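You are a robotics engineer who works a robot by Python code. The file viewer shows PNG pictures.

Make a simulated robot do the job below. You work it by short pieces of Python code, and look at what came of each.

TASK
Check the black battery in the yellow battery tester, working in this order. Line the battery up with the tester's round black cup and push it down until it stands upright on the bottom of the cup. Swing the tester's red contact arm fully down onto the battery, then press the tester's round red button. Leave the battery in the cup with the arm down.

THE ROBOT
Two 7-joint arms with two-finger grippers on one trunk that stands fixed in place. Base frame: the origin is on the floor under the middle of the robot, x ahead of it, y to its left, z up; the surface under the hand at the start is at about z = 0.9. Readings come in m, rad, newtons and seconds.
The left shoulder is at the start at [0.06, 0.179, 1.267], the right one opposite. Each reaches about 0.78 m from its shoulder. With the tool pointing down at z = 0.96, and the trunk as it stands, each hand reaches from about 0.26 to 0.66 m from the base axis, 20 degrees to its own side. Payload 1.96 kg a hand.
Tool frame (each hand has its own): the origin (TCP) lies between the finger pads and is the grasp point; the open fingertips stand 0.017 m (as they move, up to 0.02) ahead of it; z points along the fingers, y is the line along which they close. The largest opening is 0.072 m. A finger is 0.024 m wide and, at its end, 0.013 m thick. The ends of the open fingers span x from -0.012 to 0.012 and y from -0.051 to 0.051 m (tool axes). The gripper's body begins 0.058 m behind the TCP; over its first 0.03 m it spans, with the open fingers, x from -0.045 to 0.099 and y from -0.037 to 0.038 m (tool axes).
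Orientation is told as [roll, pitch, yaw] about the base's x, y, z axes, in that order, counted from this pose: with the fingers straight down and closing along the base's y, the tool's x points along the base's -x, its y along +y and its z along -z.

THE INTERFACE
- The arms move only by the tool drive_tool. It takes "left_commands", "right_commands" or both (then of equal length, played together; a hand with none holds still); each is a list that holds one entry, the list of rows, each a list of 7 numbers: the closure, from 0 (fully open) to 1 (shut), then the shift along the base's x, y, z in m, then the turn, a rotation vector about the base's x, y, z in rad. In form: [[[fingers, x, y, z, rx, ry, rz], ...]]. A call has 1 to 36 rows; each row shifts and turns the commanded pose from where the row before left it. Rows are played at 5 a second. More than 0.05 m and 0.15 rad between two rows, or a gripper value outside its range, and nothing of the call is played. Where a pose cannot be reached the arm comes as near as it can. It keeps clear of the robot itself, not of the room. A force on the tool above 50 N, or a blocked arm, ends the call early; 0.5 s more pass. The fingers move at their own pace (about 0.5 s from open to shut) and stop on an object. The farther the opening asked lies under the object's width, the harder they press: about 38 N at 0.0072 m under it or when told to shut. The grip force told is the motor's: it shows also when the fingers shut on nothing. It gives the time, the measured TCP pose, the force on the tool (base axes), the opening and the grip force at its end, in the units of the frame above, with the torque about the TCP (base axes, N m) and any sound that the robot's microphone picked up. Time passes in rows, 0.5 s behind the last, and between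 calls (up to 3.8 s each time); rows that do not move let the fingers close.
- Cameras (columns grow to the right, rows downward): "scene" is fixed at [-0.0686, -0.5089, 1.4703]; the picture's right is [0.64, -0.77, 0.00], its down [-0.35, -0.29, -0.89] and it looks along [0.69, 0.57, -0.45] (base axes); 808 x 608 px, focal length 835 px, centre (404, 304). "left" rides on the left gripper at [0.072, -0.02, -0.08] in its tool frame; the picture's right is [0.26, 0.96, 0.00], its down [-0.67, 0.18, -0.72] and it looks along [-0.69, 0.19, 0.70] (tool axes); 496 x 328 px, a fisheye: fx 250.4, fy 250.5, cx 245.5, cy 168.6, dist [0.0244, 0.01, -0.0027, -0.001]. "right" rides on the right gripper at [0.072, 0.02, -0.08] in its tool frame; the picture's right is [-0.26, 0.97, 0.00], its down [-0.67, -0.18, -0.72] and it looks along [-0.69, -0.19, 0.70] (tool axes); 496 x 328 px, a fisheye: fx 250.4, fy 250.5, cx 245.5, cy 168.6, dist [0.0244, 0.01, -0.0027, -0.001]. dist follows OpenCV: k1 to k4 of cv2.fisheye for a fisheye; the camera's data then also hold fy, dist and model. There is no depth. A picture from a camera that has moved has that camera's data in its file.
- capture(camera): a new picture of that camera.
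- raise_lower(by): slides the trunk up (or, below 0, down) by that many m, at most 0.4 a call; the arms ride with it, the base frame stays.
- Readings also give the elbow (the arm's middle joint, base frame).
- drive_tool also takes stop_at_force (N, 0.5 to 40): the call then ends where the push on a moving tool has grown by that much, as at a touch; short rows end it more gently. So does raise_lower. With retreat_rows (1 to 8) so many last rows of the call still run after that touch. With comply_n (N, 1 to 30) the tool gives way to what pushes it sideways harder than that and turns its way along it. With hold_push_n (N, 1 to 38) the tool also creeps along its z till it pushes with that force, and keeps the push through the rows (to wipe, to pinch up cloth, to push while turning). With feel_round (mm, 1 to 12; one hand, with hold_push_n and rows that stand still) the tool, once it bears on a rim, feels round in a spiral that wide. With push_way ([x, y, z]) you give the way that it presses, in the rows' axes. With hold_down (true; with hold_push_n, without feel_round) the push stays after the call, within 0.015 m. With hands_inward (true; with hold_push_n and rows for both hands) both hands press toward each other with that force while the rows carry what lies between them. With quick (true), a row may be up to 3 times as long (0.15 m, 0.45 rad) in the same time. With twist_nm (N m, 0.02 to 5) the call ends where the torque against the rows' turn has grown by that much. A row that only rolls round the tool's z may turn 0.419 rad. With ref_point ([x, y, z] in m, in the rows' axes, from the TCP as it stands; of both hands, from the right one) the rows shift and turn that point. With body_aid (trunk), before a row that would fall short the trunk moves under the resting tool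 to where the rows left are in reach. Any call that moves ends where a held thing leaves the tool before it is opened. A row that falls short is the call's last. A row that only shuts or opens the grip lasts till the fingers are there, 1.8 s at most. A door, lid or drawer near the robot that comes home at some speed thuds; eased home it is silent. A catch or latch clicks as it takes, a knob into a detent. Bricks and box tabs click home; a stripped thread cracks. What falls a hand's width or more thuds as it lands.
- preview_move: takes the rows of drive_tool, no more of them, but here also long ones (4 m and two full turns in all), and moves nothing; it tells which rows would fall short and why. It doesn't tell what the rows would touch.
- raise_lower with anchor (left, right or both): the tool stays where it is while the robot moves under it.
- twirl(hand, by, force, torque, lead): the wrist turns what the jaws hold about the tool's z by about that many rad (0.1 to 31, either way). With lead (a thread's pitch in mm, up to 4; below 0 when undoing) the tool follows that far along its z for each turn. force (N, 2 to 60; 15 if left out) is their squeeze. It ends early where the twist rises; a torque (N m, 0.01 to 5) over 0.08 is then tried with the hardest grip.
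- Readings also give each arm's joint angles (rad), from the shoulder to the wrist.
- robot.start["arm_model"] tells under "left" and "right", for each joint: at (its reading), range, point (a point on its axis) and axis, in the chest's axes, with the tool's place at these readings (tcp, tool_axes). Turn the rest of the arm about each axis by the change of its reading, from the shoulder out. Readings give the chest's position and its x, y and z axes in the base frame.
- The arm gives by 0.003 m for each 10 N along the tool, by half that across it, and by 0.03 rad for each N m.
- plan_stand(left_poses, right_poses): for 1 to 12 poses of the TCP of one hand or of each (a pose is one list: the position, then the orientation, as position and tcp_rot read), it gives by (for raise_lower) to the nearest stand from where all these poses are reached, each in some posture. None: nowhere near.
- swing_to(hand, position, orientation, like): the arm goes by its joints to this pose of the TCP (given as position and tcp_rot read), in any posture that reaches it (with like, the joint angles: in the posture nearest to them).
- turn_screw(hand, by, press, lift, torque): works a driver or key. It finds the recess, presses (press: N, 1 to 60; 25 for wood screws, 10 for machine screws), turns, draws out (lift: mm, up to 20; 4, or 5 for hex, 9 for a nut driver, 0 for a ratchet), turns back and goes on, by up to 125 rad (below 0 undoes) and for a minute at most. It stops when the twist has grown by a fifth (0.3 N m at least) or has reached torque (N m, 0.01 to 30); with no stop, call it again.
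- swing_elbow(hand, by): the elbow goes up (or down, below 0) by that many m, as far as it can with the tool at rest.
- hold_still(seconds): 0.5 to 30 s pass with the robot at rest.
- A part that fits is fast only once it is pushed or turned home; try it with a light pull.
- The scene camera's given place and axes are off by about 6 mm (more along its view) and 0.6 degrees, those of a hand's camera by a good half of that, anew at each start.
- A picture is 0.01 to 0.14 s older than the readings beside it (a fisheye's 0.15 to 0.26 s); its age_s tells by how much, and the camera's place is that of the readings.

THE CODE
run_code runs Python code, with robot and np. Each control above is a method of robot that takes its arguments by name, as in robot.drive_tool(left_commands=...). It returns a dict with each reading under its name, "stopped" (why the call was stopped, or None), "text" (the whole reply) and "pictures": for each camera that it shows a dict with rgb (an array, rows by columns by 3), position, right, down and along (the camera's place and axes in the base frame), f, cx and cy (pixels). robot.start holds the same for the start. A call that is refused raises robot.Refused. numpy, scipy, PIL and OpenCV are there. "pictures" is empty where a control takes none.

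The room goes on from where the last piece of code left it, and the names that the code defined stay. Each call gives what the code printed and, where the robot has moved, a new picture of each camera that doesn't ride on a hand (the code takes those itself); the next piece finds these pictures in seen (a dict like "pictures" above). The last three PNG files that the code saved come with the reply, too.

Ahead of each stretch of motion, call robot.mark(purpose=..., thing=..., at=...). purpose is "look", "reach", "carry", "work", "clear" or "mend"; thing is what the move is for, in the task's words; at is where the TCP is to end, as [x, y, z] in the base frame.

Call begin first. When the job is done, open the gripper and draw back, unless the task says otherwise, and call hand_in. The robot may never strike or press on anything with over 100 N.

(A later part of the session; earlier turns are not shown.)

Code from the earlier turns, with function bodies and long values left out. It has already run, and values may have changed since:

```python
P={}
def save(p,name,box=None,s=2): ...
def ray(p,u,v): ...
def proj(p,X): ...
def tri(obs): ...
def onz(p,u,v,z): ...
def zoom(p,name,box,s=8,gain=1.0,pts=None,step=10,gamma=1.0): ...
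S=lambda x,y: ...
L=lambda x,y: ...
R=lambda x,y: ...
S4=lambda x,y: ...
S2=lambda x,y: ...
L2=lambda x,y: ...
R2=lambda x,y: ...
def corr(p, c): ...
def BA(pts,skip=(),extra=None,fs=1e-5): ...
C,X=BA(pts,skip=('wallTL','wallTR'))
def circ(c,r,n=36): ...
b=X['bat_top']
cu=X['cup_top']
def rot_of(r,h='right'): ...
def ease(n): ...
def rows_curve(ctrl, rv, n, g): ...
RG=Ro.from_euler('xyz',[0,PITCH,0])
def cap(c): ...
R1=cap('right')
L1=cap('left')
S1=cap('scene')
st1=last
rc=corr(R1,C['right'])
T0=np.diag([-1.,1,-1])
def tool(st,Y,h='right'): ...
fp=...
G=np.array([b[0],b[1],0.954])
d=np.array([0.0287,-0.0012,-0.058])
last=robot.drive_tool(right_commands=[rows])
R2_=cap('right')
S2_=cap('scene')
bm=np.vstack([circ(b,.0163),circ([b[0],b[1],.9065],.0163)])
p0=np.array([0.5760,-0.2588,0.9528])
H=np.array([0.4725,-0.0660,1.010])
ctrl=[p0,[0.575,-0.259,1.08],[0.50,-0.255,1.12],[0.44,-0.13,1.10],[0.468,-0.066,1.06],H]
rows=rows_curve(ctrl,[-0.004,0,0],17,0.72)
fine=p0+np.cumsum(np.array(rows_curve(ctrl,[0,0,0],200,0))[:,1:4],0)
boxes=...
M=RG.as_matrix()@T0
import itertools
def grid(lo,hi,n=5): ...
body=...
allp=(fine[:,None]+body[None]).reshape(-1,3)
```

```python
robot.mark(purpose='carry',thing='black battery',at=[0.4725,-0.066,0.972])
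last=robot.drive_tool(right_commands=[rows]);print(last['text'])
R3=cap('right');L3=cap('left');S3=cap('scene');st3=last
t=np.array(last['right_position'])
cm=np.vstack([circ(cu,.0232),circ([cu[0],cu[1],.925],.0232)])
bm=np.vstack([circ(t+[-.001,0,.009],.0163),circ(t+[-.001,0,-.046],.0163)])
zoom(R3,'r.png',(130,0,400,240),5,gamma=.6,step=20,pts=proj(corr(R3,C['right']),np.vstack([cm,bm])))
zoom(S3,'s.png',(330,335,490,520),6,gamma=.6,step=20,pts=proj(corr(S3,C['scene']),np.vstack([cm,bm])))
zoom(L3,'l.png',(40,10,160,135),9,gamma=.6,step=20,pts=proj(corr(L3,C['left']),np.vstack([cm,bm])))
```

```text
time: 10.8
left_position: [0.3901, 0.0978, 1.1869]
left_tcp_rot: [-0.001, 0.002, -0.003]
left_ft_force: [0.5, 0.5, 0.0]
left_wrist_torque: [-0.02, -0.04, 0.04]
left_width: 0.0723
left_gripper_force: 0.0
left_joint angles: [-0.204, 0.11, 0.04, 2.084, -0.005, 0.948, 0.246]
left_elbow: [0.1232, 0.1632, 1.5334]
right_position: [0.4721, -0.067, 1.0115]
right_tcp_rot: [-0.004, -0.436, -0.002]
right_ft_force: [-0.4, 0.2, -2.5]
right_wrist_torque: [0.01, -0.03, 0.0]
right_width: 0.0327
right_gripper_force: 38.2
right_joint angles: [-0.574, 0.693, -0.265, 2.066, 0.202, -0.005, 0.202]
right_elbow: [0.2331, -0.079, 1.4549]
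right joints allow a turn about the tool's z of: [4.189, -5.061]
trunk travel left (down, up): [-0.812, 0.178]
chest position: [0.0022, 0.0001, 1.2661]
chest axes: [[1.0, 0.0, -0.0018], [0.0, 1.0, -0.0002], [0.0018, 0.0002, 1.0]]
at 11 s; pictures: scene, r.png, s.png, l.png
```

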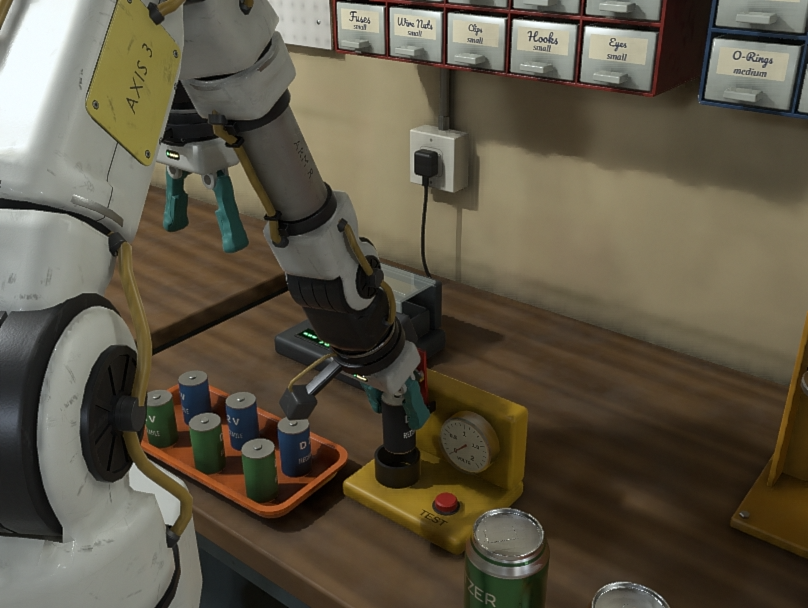

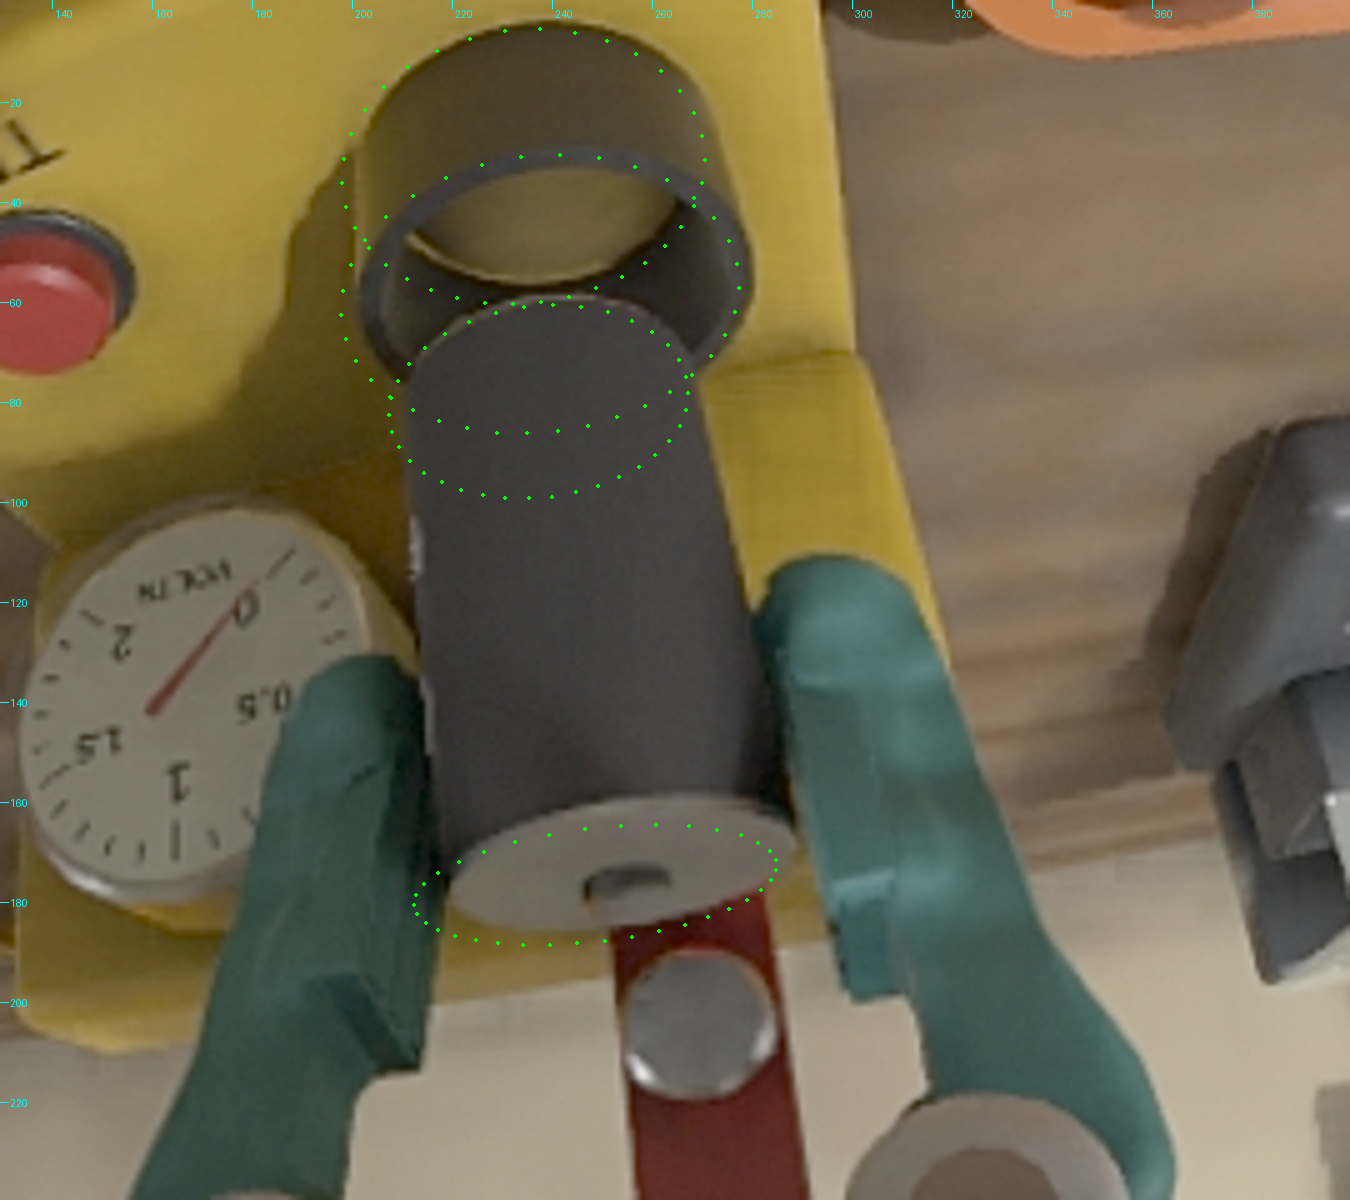

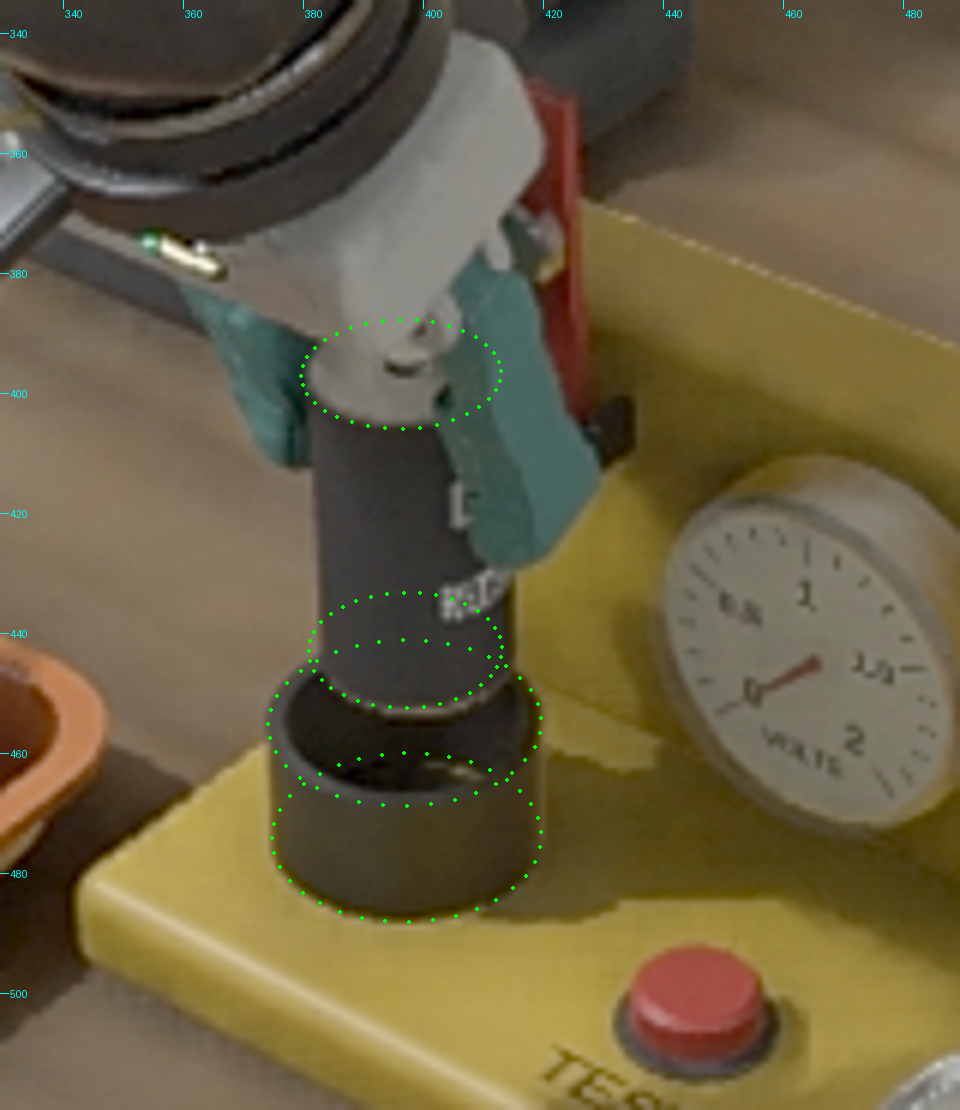

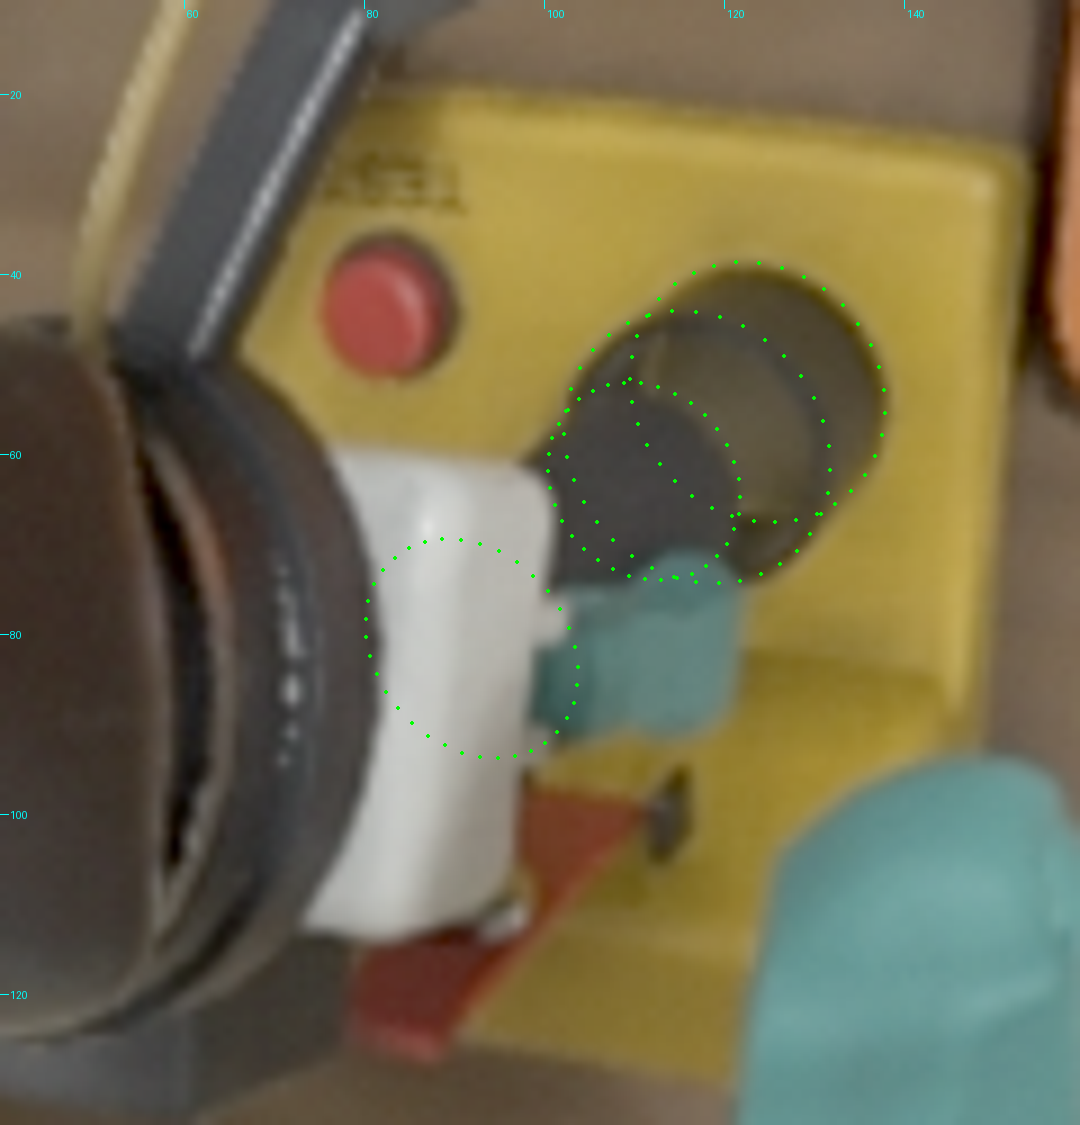

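```python
robot.mark(purpose='work',thing='black battery',at=[0.4723,-0.066,0.971])
dz=[.005]*6+[.004,.003,.002,.002,.002,.002,.002]
rows=[[0.72,0,(0.0005 if i<2 else 0),-z,0,0,0] for i,z in enumerate(dz)]
last=robot.drive_tool(right_commands=[rows],stop_at_force=6);print(last['text'])
R4=cap('right');L4=cap('left');S4_=cap('scene');st4=last
zoom(R4,'r.png',(130,20,400,260),5,gamma=.6,step=20)
zoom(S4_,'s.png',(330,335,490,520),6,gamma=.6,step=20)
zoom(L4,'l.png',(40,10,160,135),9,gamma=.6,step=20)
```

```text
time: 13.6
left_position: [0.3902, 0.0979, 1.1869]
left_tcp_rot: [-0.001, 0.002, -0.001]
left_ft_force: [-0.4, 0.1, 0.5]
left_wrist_torque: [-0.01, -0.03, 0.0]
left_width: 0.0723
left_gripper_force: 0.0
left_joint angles: [-0.204, 0.11, 0.04, 2.084, -0.005, 0.948, 0.246]
left_elbow: [0.1232, 0.1632, 1.5334]
right_position: [0.4718, -0.0673, 0.973]
right_tcp_rot: [-0.003, -0.436, -0.002]
right_ft_force: [-0.5, -0.6, -0.6]
right_wrist_torque: [0.0, -0.05, 0.0]
right_width: 0.0327
right_gripper_force: 38.2
right_joint angles: [-0.534, 0.815, -0.216, 2.021, 0.206, -0.089, 0.209]
right_elbow: [0.256, -0.0716, 1.4268]
right joints allow a turn about the tool's z of: [5.061, -5.236]
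trunk travel left (down, up): [-0.813, 0.177]
chest position: [0.0022, -0.0, 1.266]
chest axes: [[1.0, 0.0, -0.0018], [0.0, 1.0, -0.0002], [0.0018, 0.0002, 1.0]]
stopped in row 12 (right hand): the force on the tool changed by as much as was asked; the commanded pose now lies on the row's line, as far along as the tool got
at 14 s; pictures: scene, r.png, s.png, l.png
```

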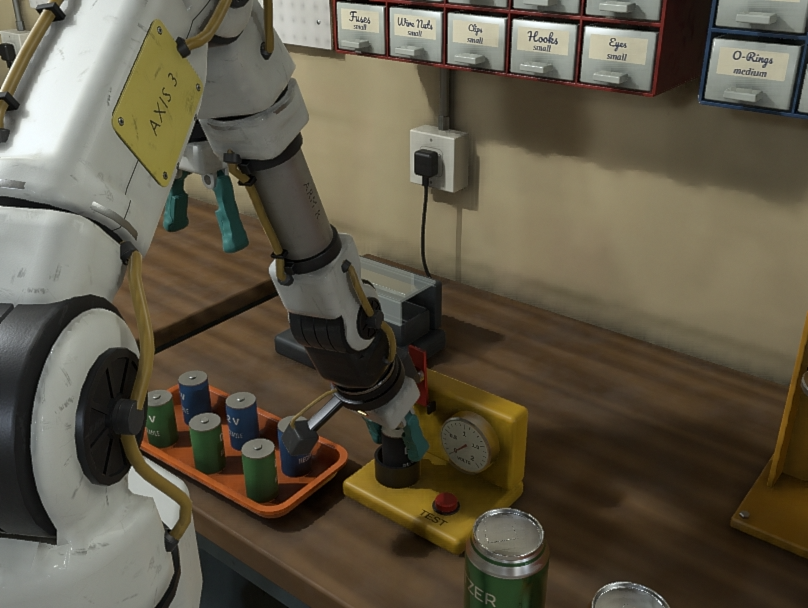

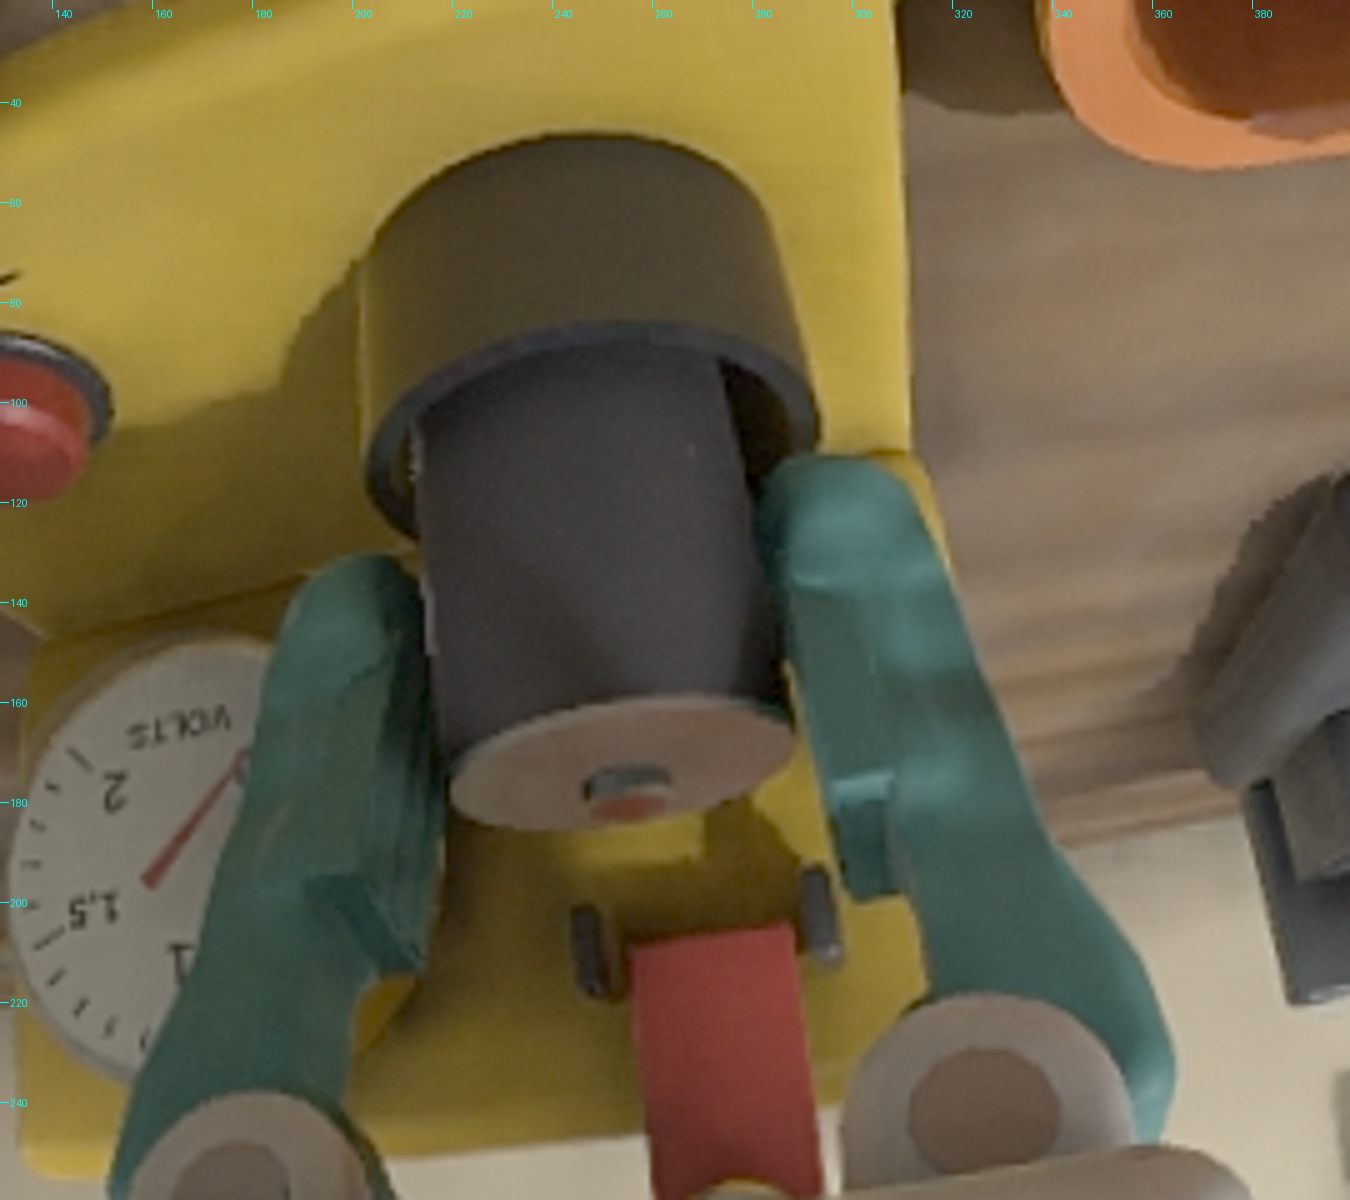

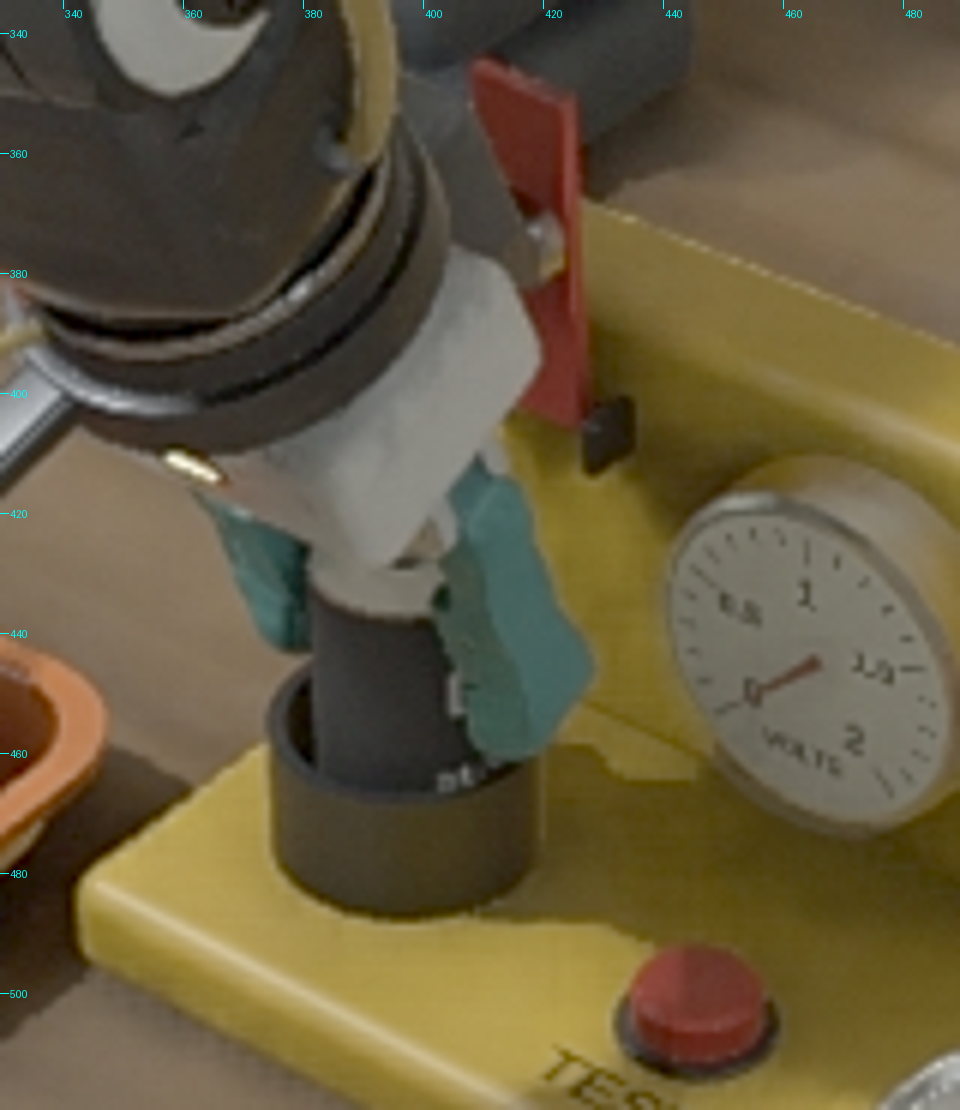

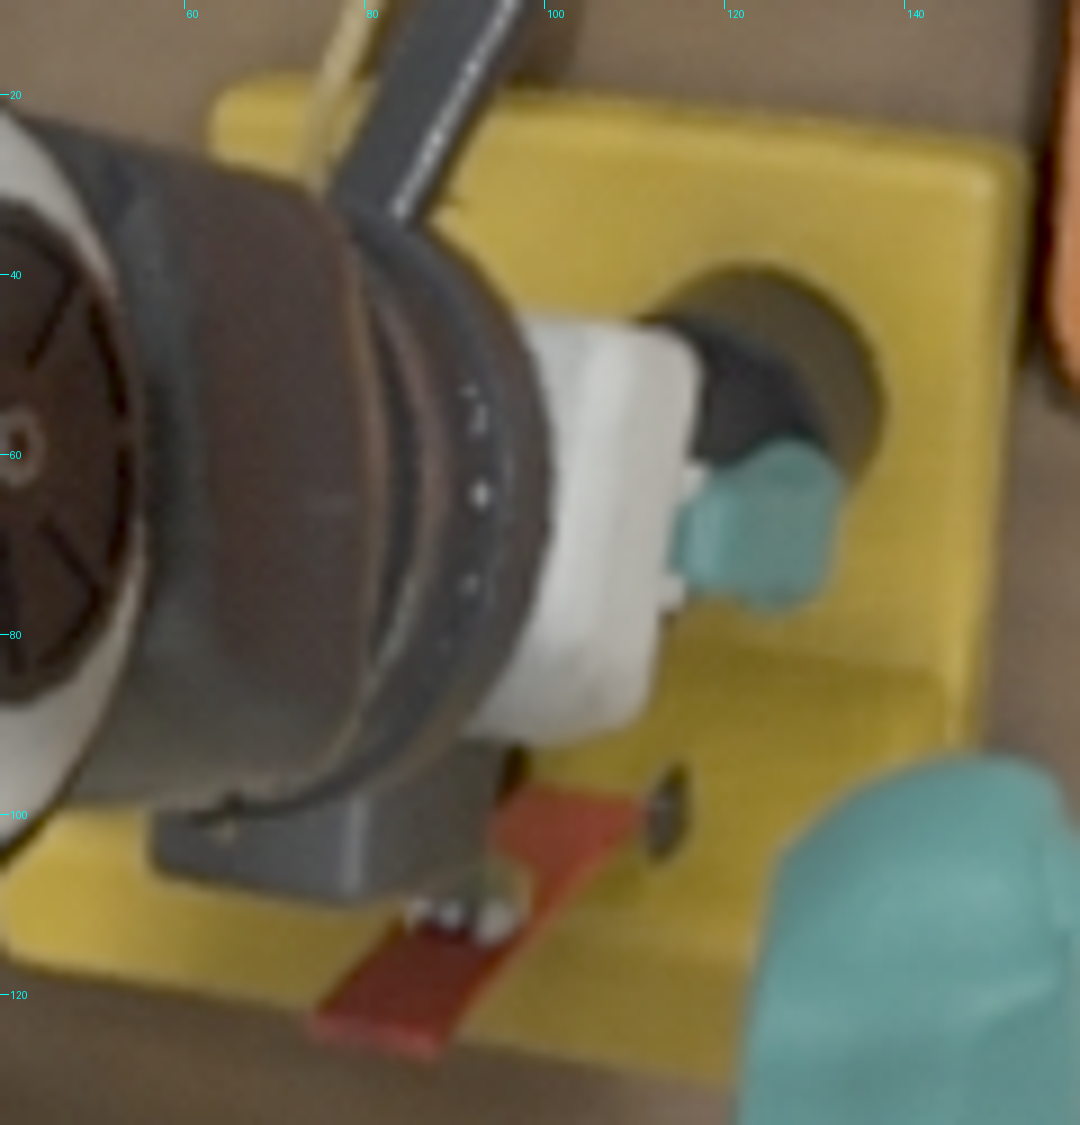

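```python
p0=np.array([0.4720,-0.0668,0.973]);p1=np.array([0.468,-0.0662,1.035])
robot.mark(purpose='clear',thing='black battery',at=p1.tolist())
rows=[[0.36,0,0,0,0,0,0]]+rows_curve([p0,p1],[0,0,0],5,0.36)
last=robot.drive_tool(right_commands=[rows]);print(last['text'])
R5=cap('right');L5=cap('left');S5=cap('scene');st5=last
bm=np.vstack([circ([cu[0],cu[1],.9805],.0163)]+[X[k] for k in['arm_tipL','arm_tipR','arm_baseL','arm_baseR','hingeL','hingeR','contact','button']])
zoom(R5,'r.png',(110,0,380,260),5,gamma=.6,step=20,pts=proj(corr(R5,C['right']),bm))
zoom(S5,'s.png',(330,335,490,520),6,gamma=.6,step=20,pts=proj(corr(S5,C['scene']),bm))
zoom(L5,'l.png',(40,10,160,135),9,gamma=.6,step=20,pts=proj(corr(L5,C['left']),bm))
```

```text
time: 15.7
left_position: [0.39, 0.0978, 1.1869]
left_tcp_rot: [-0.001, 0.002, -0.003]
left_ft_force: [-0.9, -0.8, -0.2]
left_wrist_torque: [0.01, 0.0, -0.01]
left_width: 0.0723
left_gripper_force: 0.1
left_joint angles: [-0.204, 0.112, 0.04, 2.082, -0.005, 0.948, 0.246]
left_elbow: [0.1219, 0.1659, 1.5337]
right_position: [0.4674, -0.0664, 1.0356]
right_tcp_rot: [-0.003, -0.436, -0.002]
right_ft_force: [0.4, -0.3, -0.2]
right_wrist_torque: [0.01, -0.02, 0.01]
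right_width: 0.0464
right_gripper_force: 0.1
right_joint angles: [-0.623, 0.611, -0.312, 2.105, 0.204, 0.044, 0.201]
right_elbow: [0.2124, -0.0812, 1.4699]
right joints allow a turn about the tool's z of: [3.84, -4.712]
trunk travel left (down, up): [-0.813, 0.177]
chest position: [0.0019, 0.0001, 1.2661]
chest axes: [[1.0, 0.0, -0.0015], [0.0, 1.0, -0.0002], [0.0015, 0.0002, 1.0]]
at 16 s; pictures: scene, r.png, s.png, l.png
```

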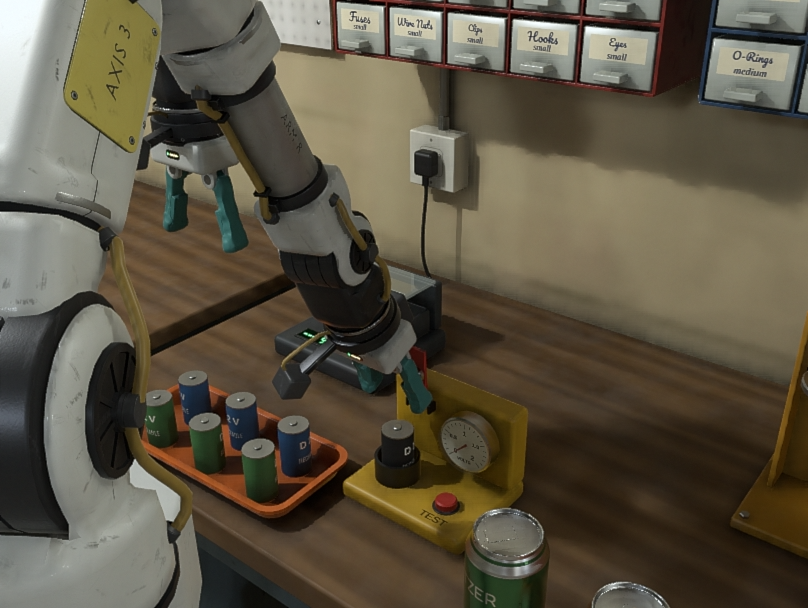

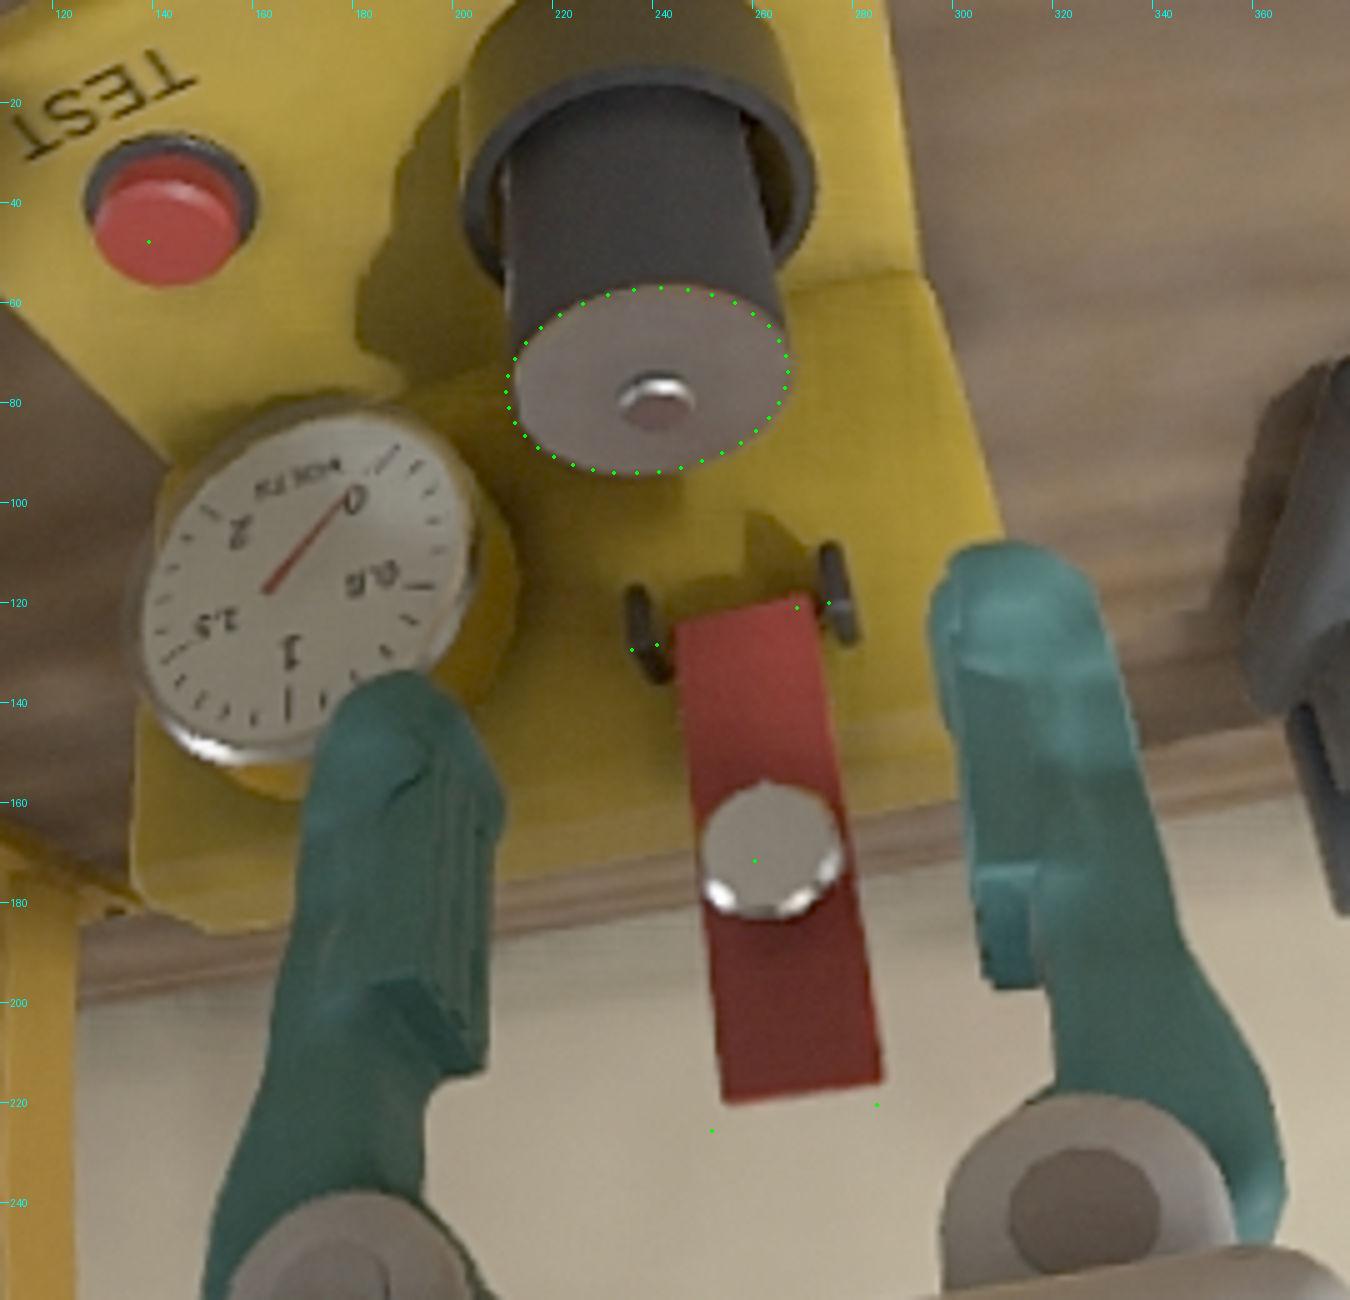

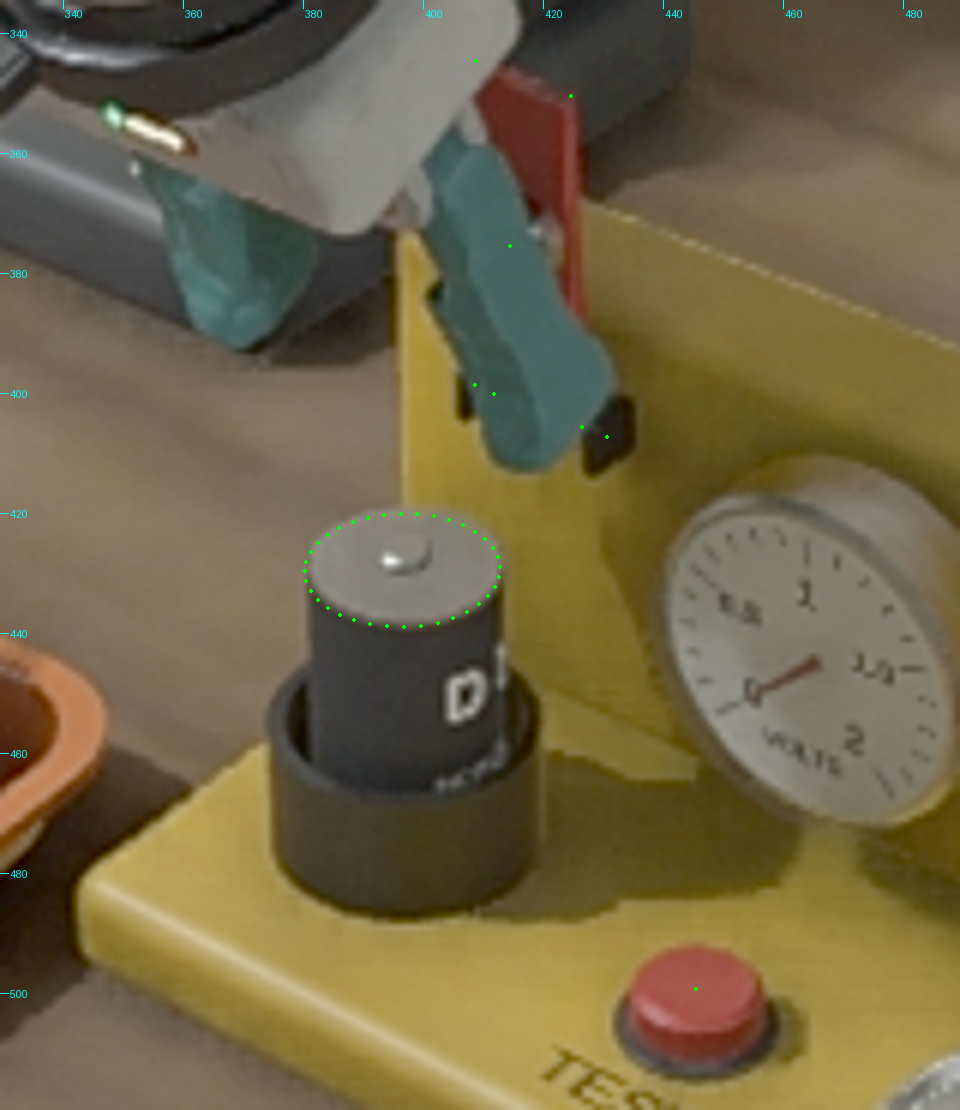

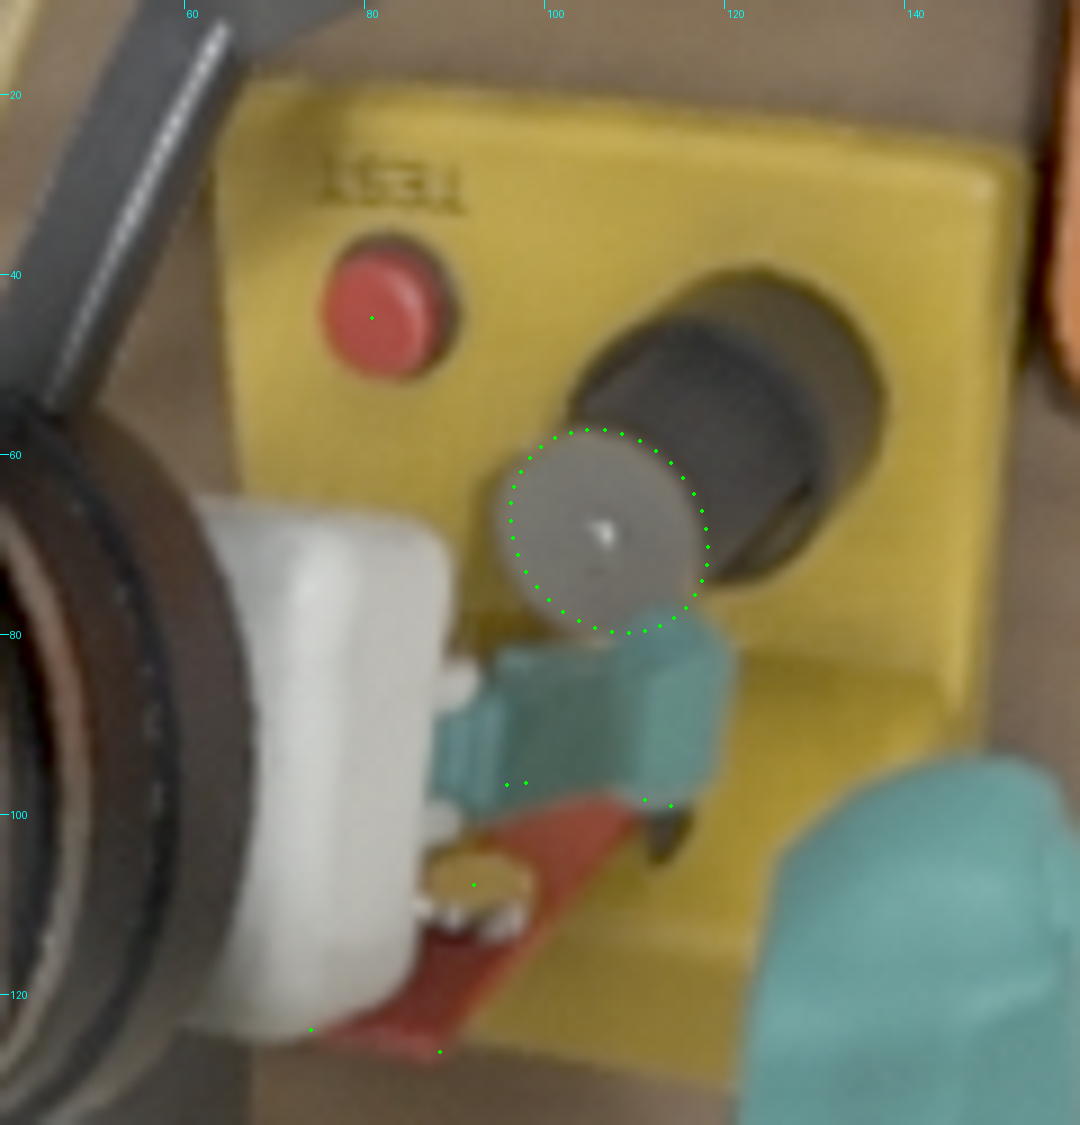

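```python
p0=np.array([0.4677,-0.0663,1.0353]);A0=np.array([0.534,-0.0652,1.060])
ctrl=[p0,[0.464,-0.066,1.118],[0.518,-0.0652,1.122],A0]
fine=p0+np.cumsum(np.array(rows_curve(ctrl,[0,0,0],200,0))[:,1:4],0)
body=np.vstack([grid([-.012,-.01,-.058],[.012,.01,.02],13)@M.T,grid([-.045,-.04,-.13],[.035,.04,-.058])@M.T])
allp=(fine[:,None]+body[None]).reshape(-1,3)
lo,hi=[.503,-.08,.985],[.511,-.05,1.060]
dd=np.linalg.norm(np.maximum(0,np.maximum(np.array(lo)-allp,allp-np.array(hi))),axis=1);print(dd.min(),fine[dd.argmin()//len(body)],dd.reshape(200,-1).min(1)[::15])
assert dd.min()>0.007
robot.mark(purpose='reach',thing="tester's red contact arm",at=A0.tolist())
rows=rows_curve(ctrl,[0,0,0],11,np.minimum(1,np.linspace(.5,1.7,11)))
last=robot.drive_tool(right_commands=[rows]);print(last['text'])
def look(pts=None,rb=(110,0,380,260)):
    r,l,s=cap('right'),cap('left'),cap('scene')
    f=lambda p:None if pts is None else proj(corr(p,C[p['name']]),pts)
    zoom(r,'r.png',rb,4,gamma=.6,step=20,pts=f(r));zoom(s,'s.png',(330,300,510,530),5,gamma=.6,step=20,pts=f(s));zoom(l,'l.png',(40,10,170,160),7,gamma=.6,step=20,pts=f(l))
    return r,l,s
V6=look()
```

```text
0.00927160186024335 [ 0.534  -0.0652  1.06  ] [0.016  0.0161 0.016  0.0146 0.0124 0.0185 0.0223 0.0208 0.0169 0.0107
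 0.0104 0.0109 0.0097 0.0094]
time: 18.2
left_position: [0.39, 0.0979, 1.187]
left_tcp_rot: [-0.001, 0.002, -0.003]
left_ft_force: [-0.4, 0.0, -0.4]
left_wrist_torque: [-0.01, 0.02, -0.01]
left_width: 0.0723
left_gripper_force: 0.1
left_joint angles: [-0.204, 0.11, 0.04, 2.084, -0.005, 0.948, 0.246]
left_elbow: [0.1214, 0.1661, 1.5314]
right_position: [0.534, -0.0636, 1.06]
right_tcp_rot: [-0.006, -0.437, 0.003]
right_ft_force: [-0.2, 0.7, 0.0]
right_wrist_torque: [-0.01, -0.01, -0.03]
right_width: 0.0
right_gripper_force: 35.9
right_joint angles: [-0.55, 0.682, -0.316, 1.836, 0.215, 0.237, 0.143]
right_elbow: [0.2292, -0.0851, 1.4562]
right joints allow a turn about the tool's z of: [3.665, -4.189]
trunk travel left (down, up): [-0.813, 0.177]
chest position: [0.0023, 0.0001, 1.2661]
chest axes: [[1.0, 0.0, -0.0018], [0.0, 1.0, -0.0002], [0.0018, 0.0002, 1.0]]
at 18 s; pictures: scene, r.png, s.png, l.png
```

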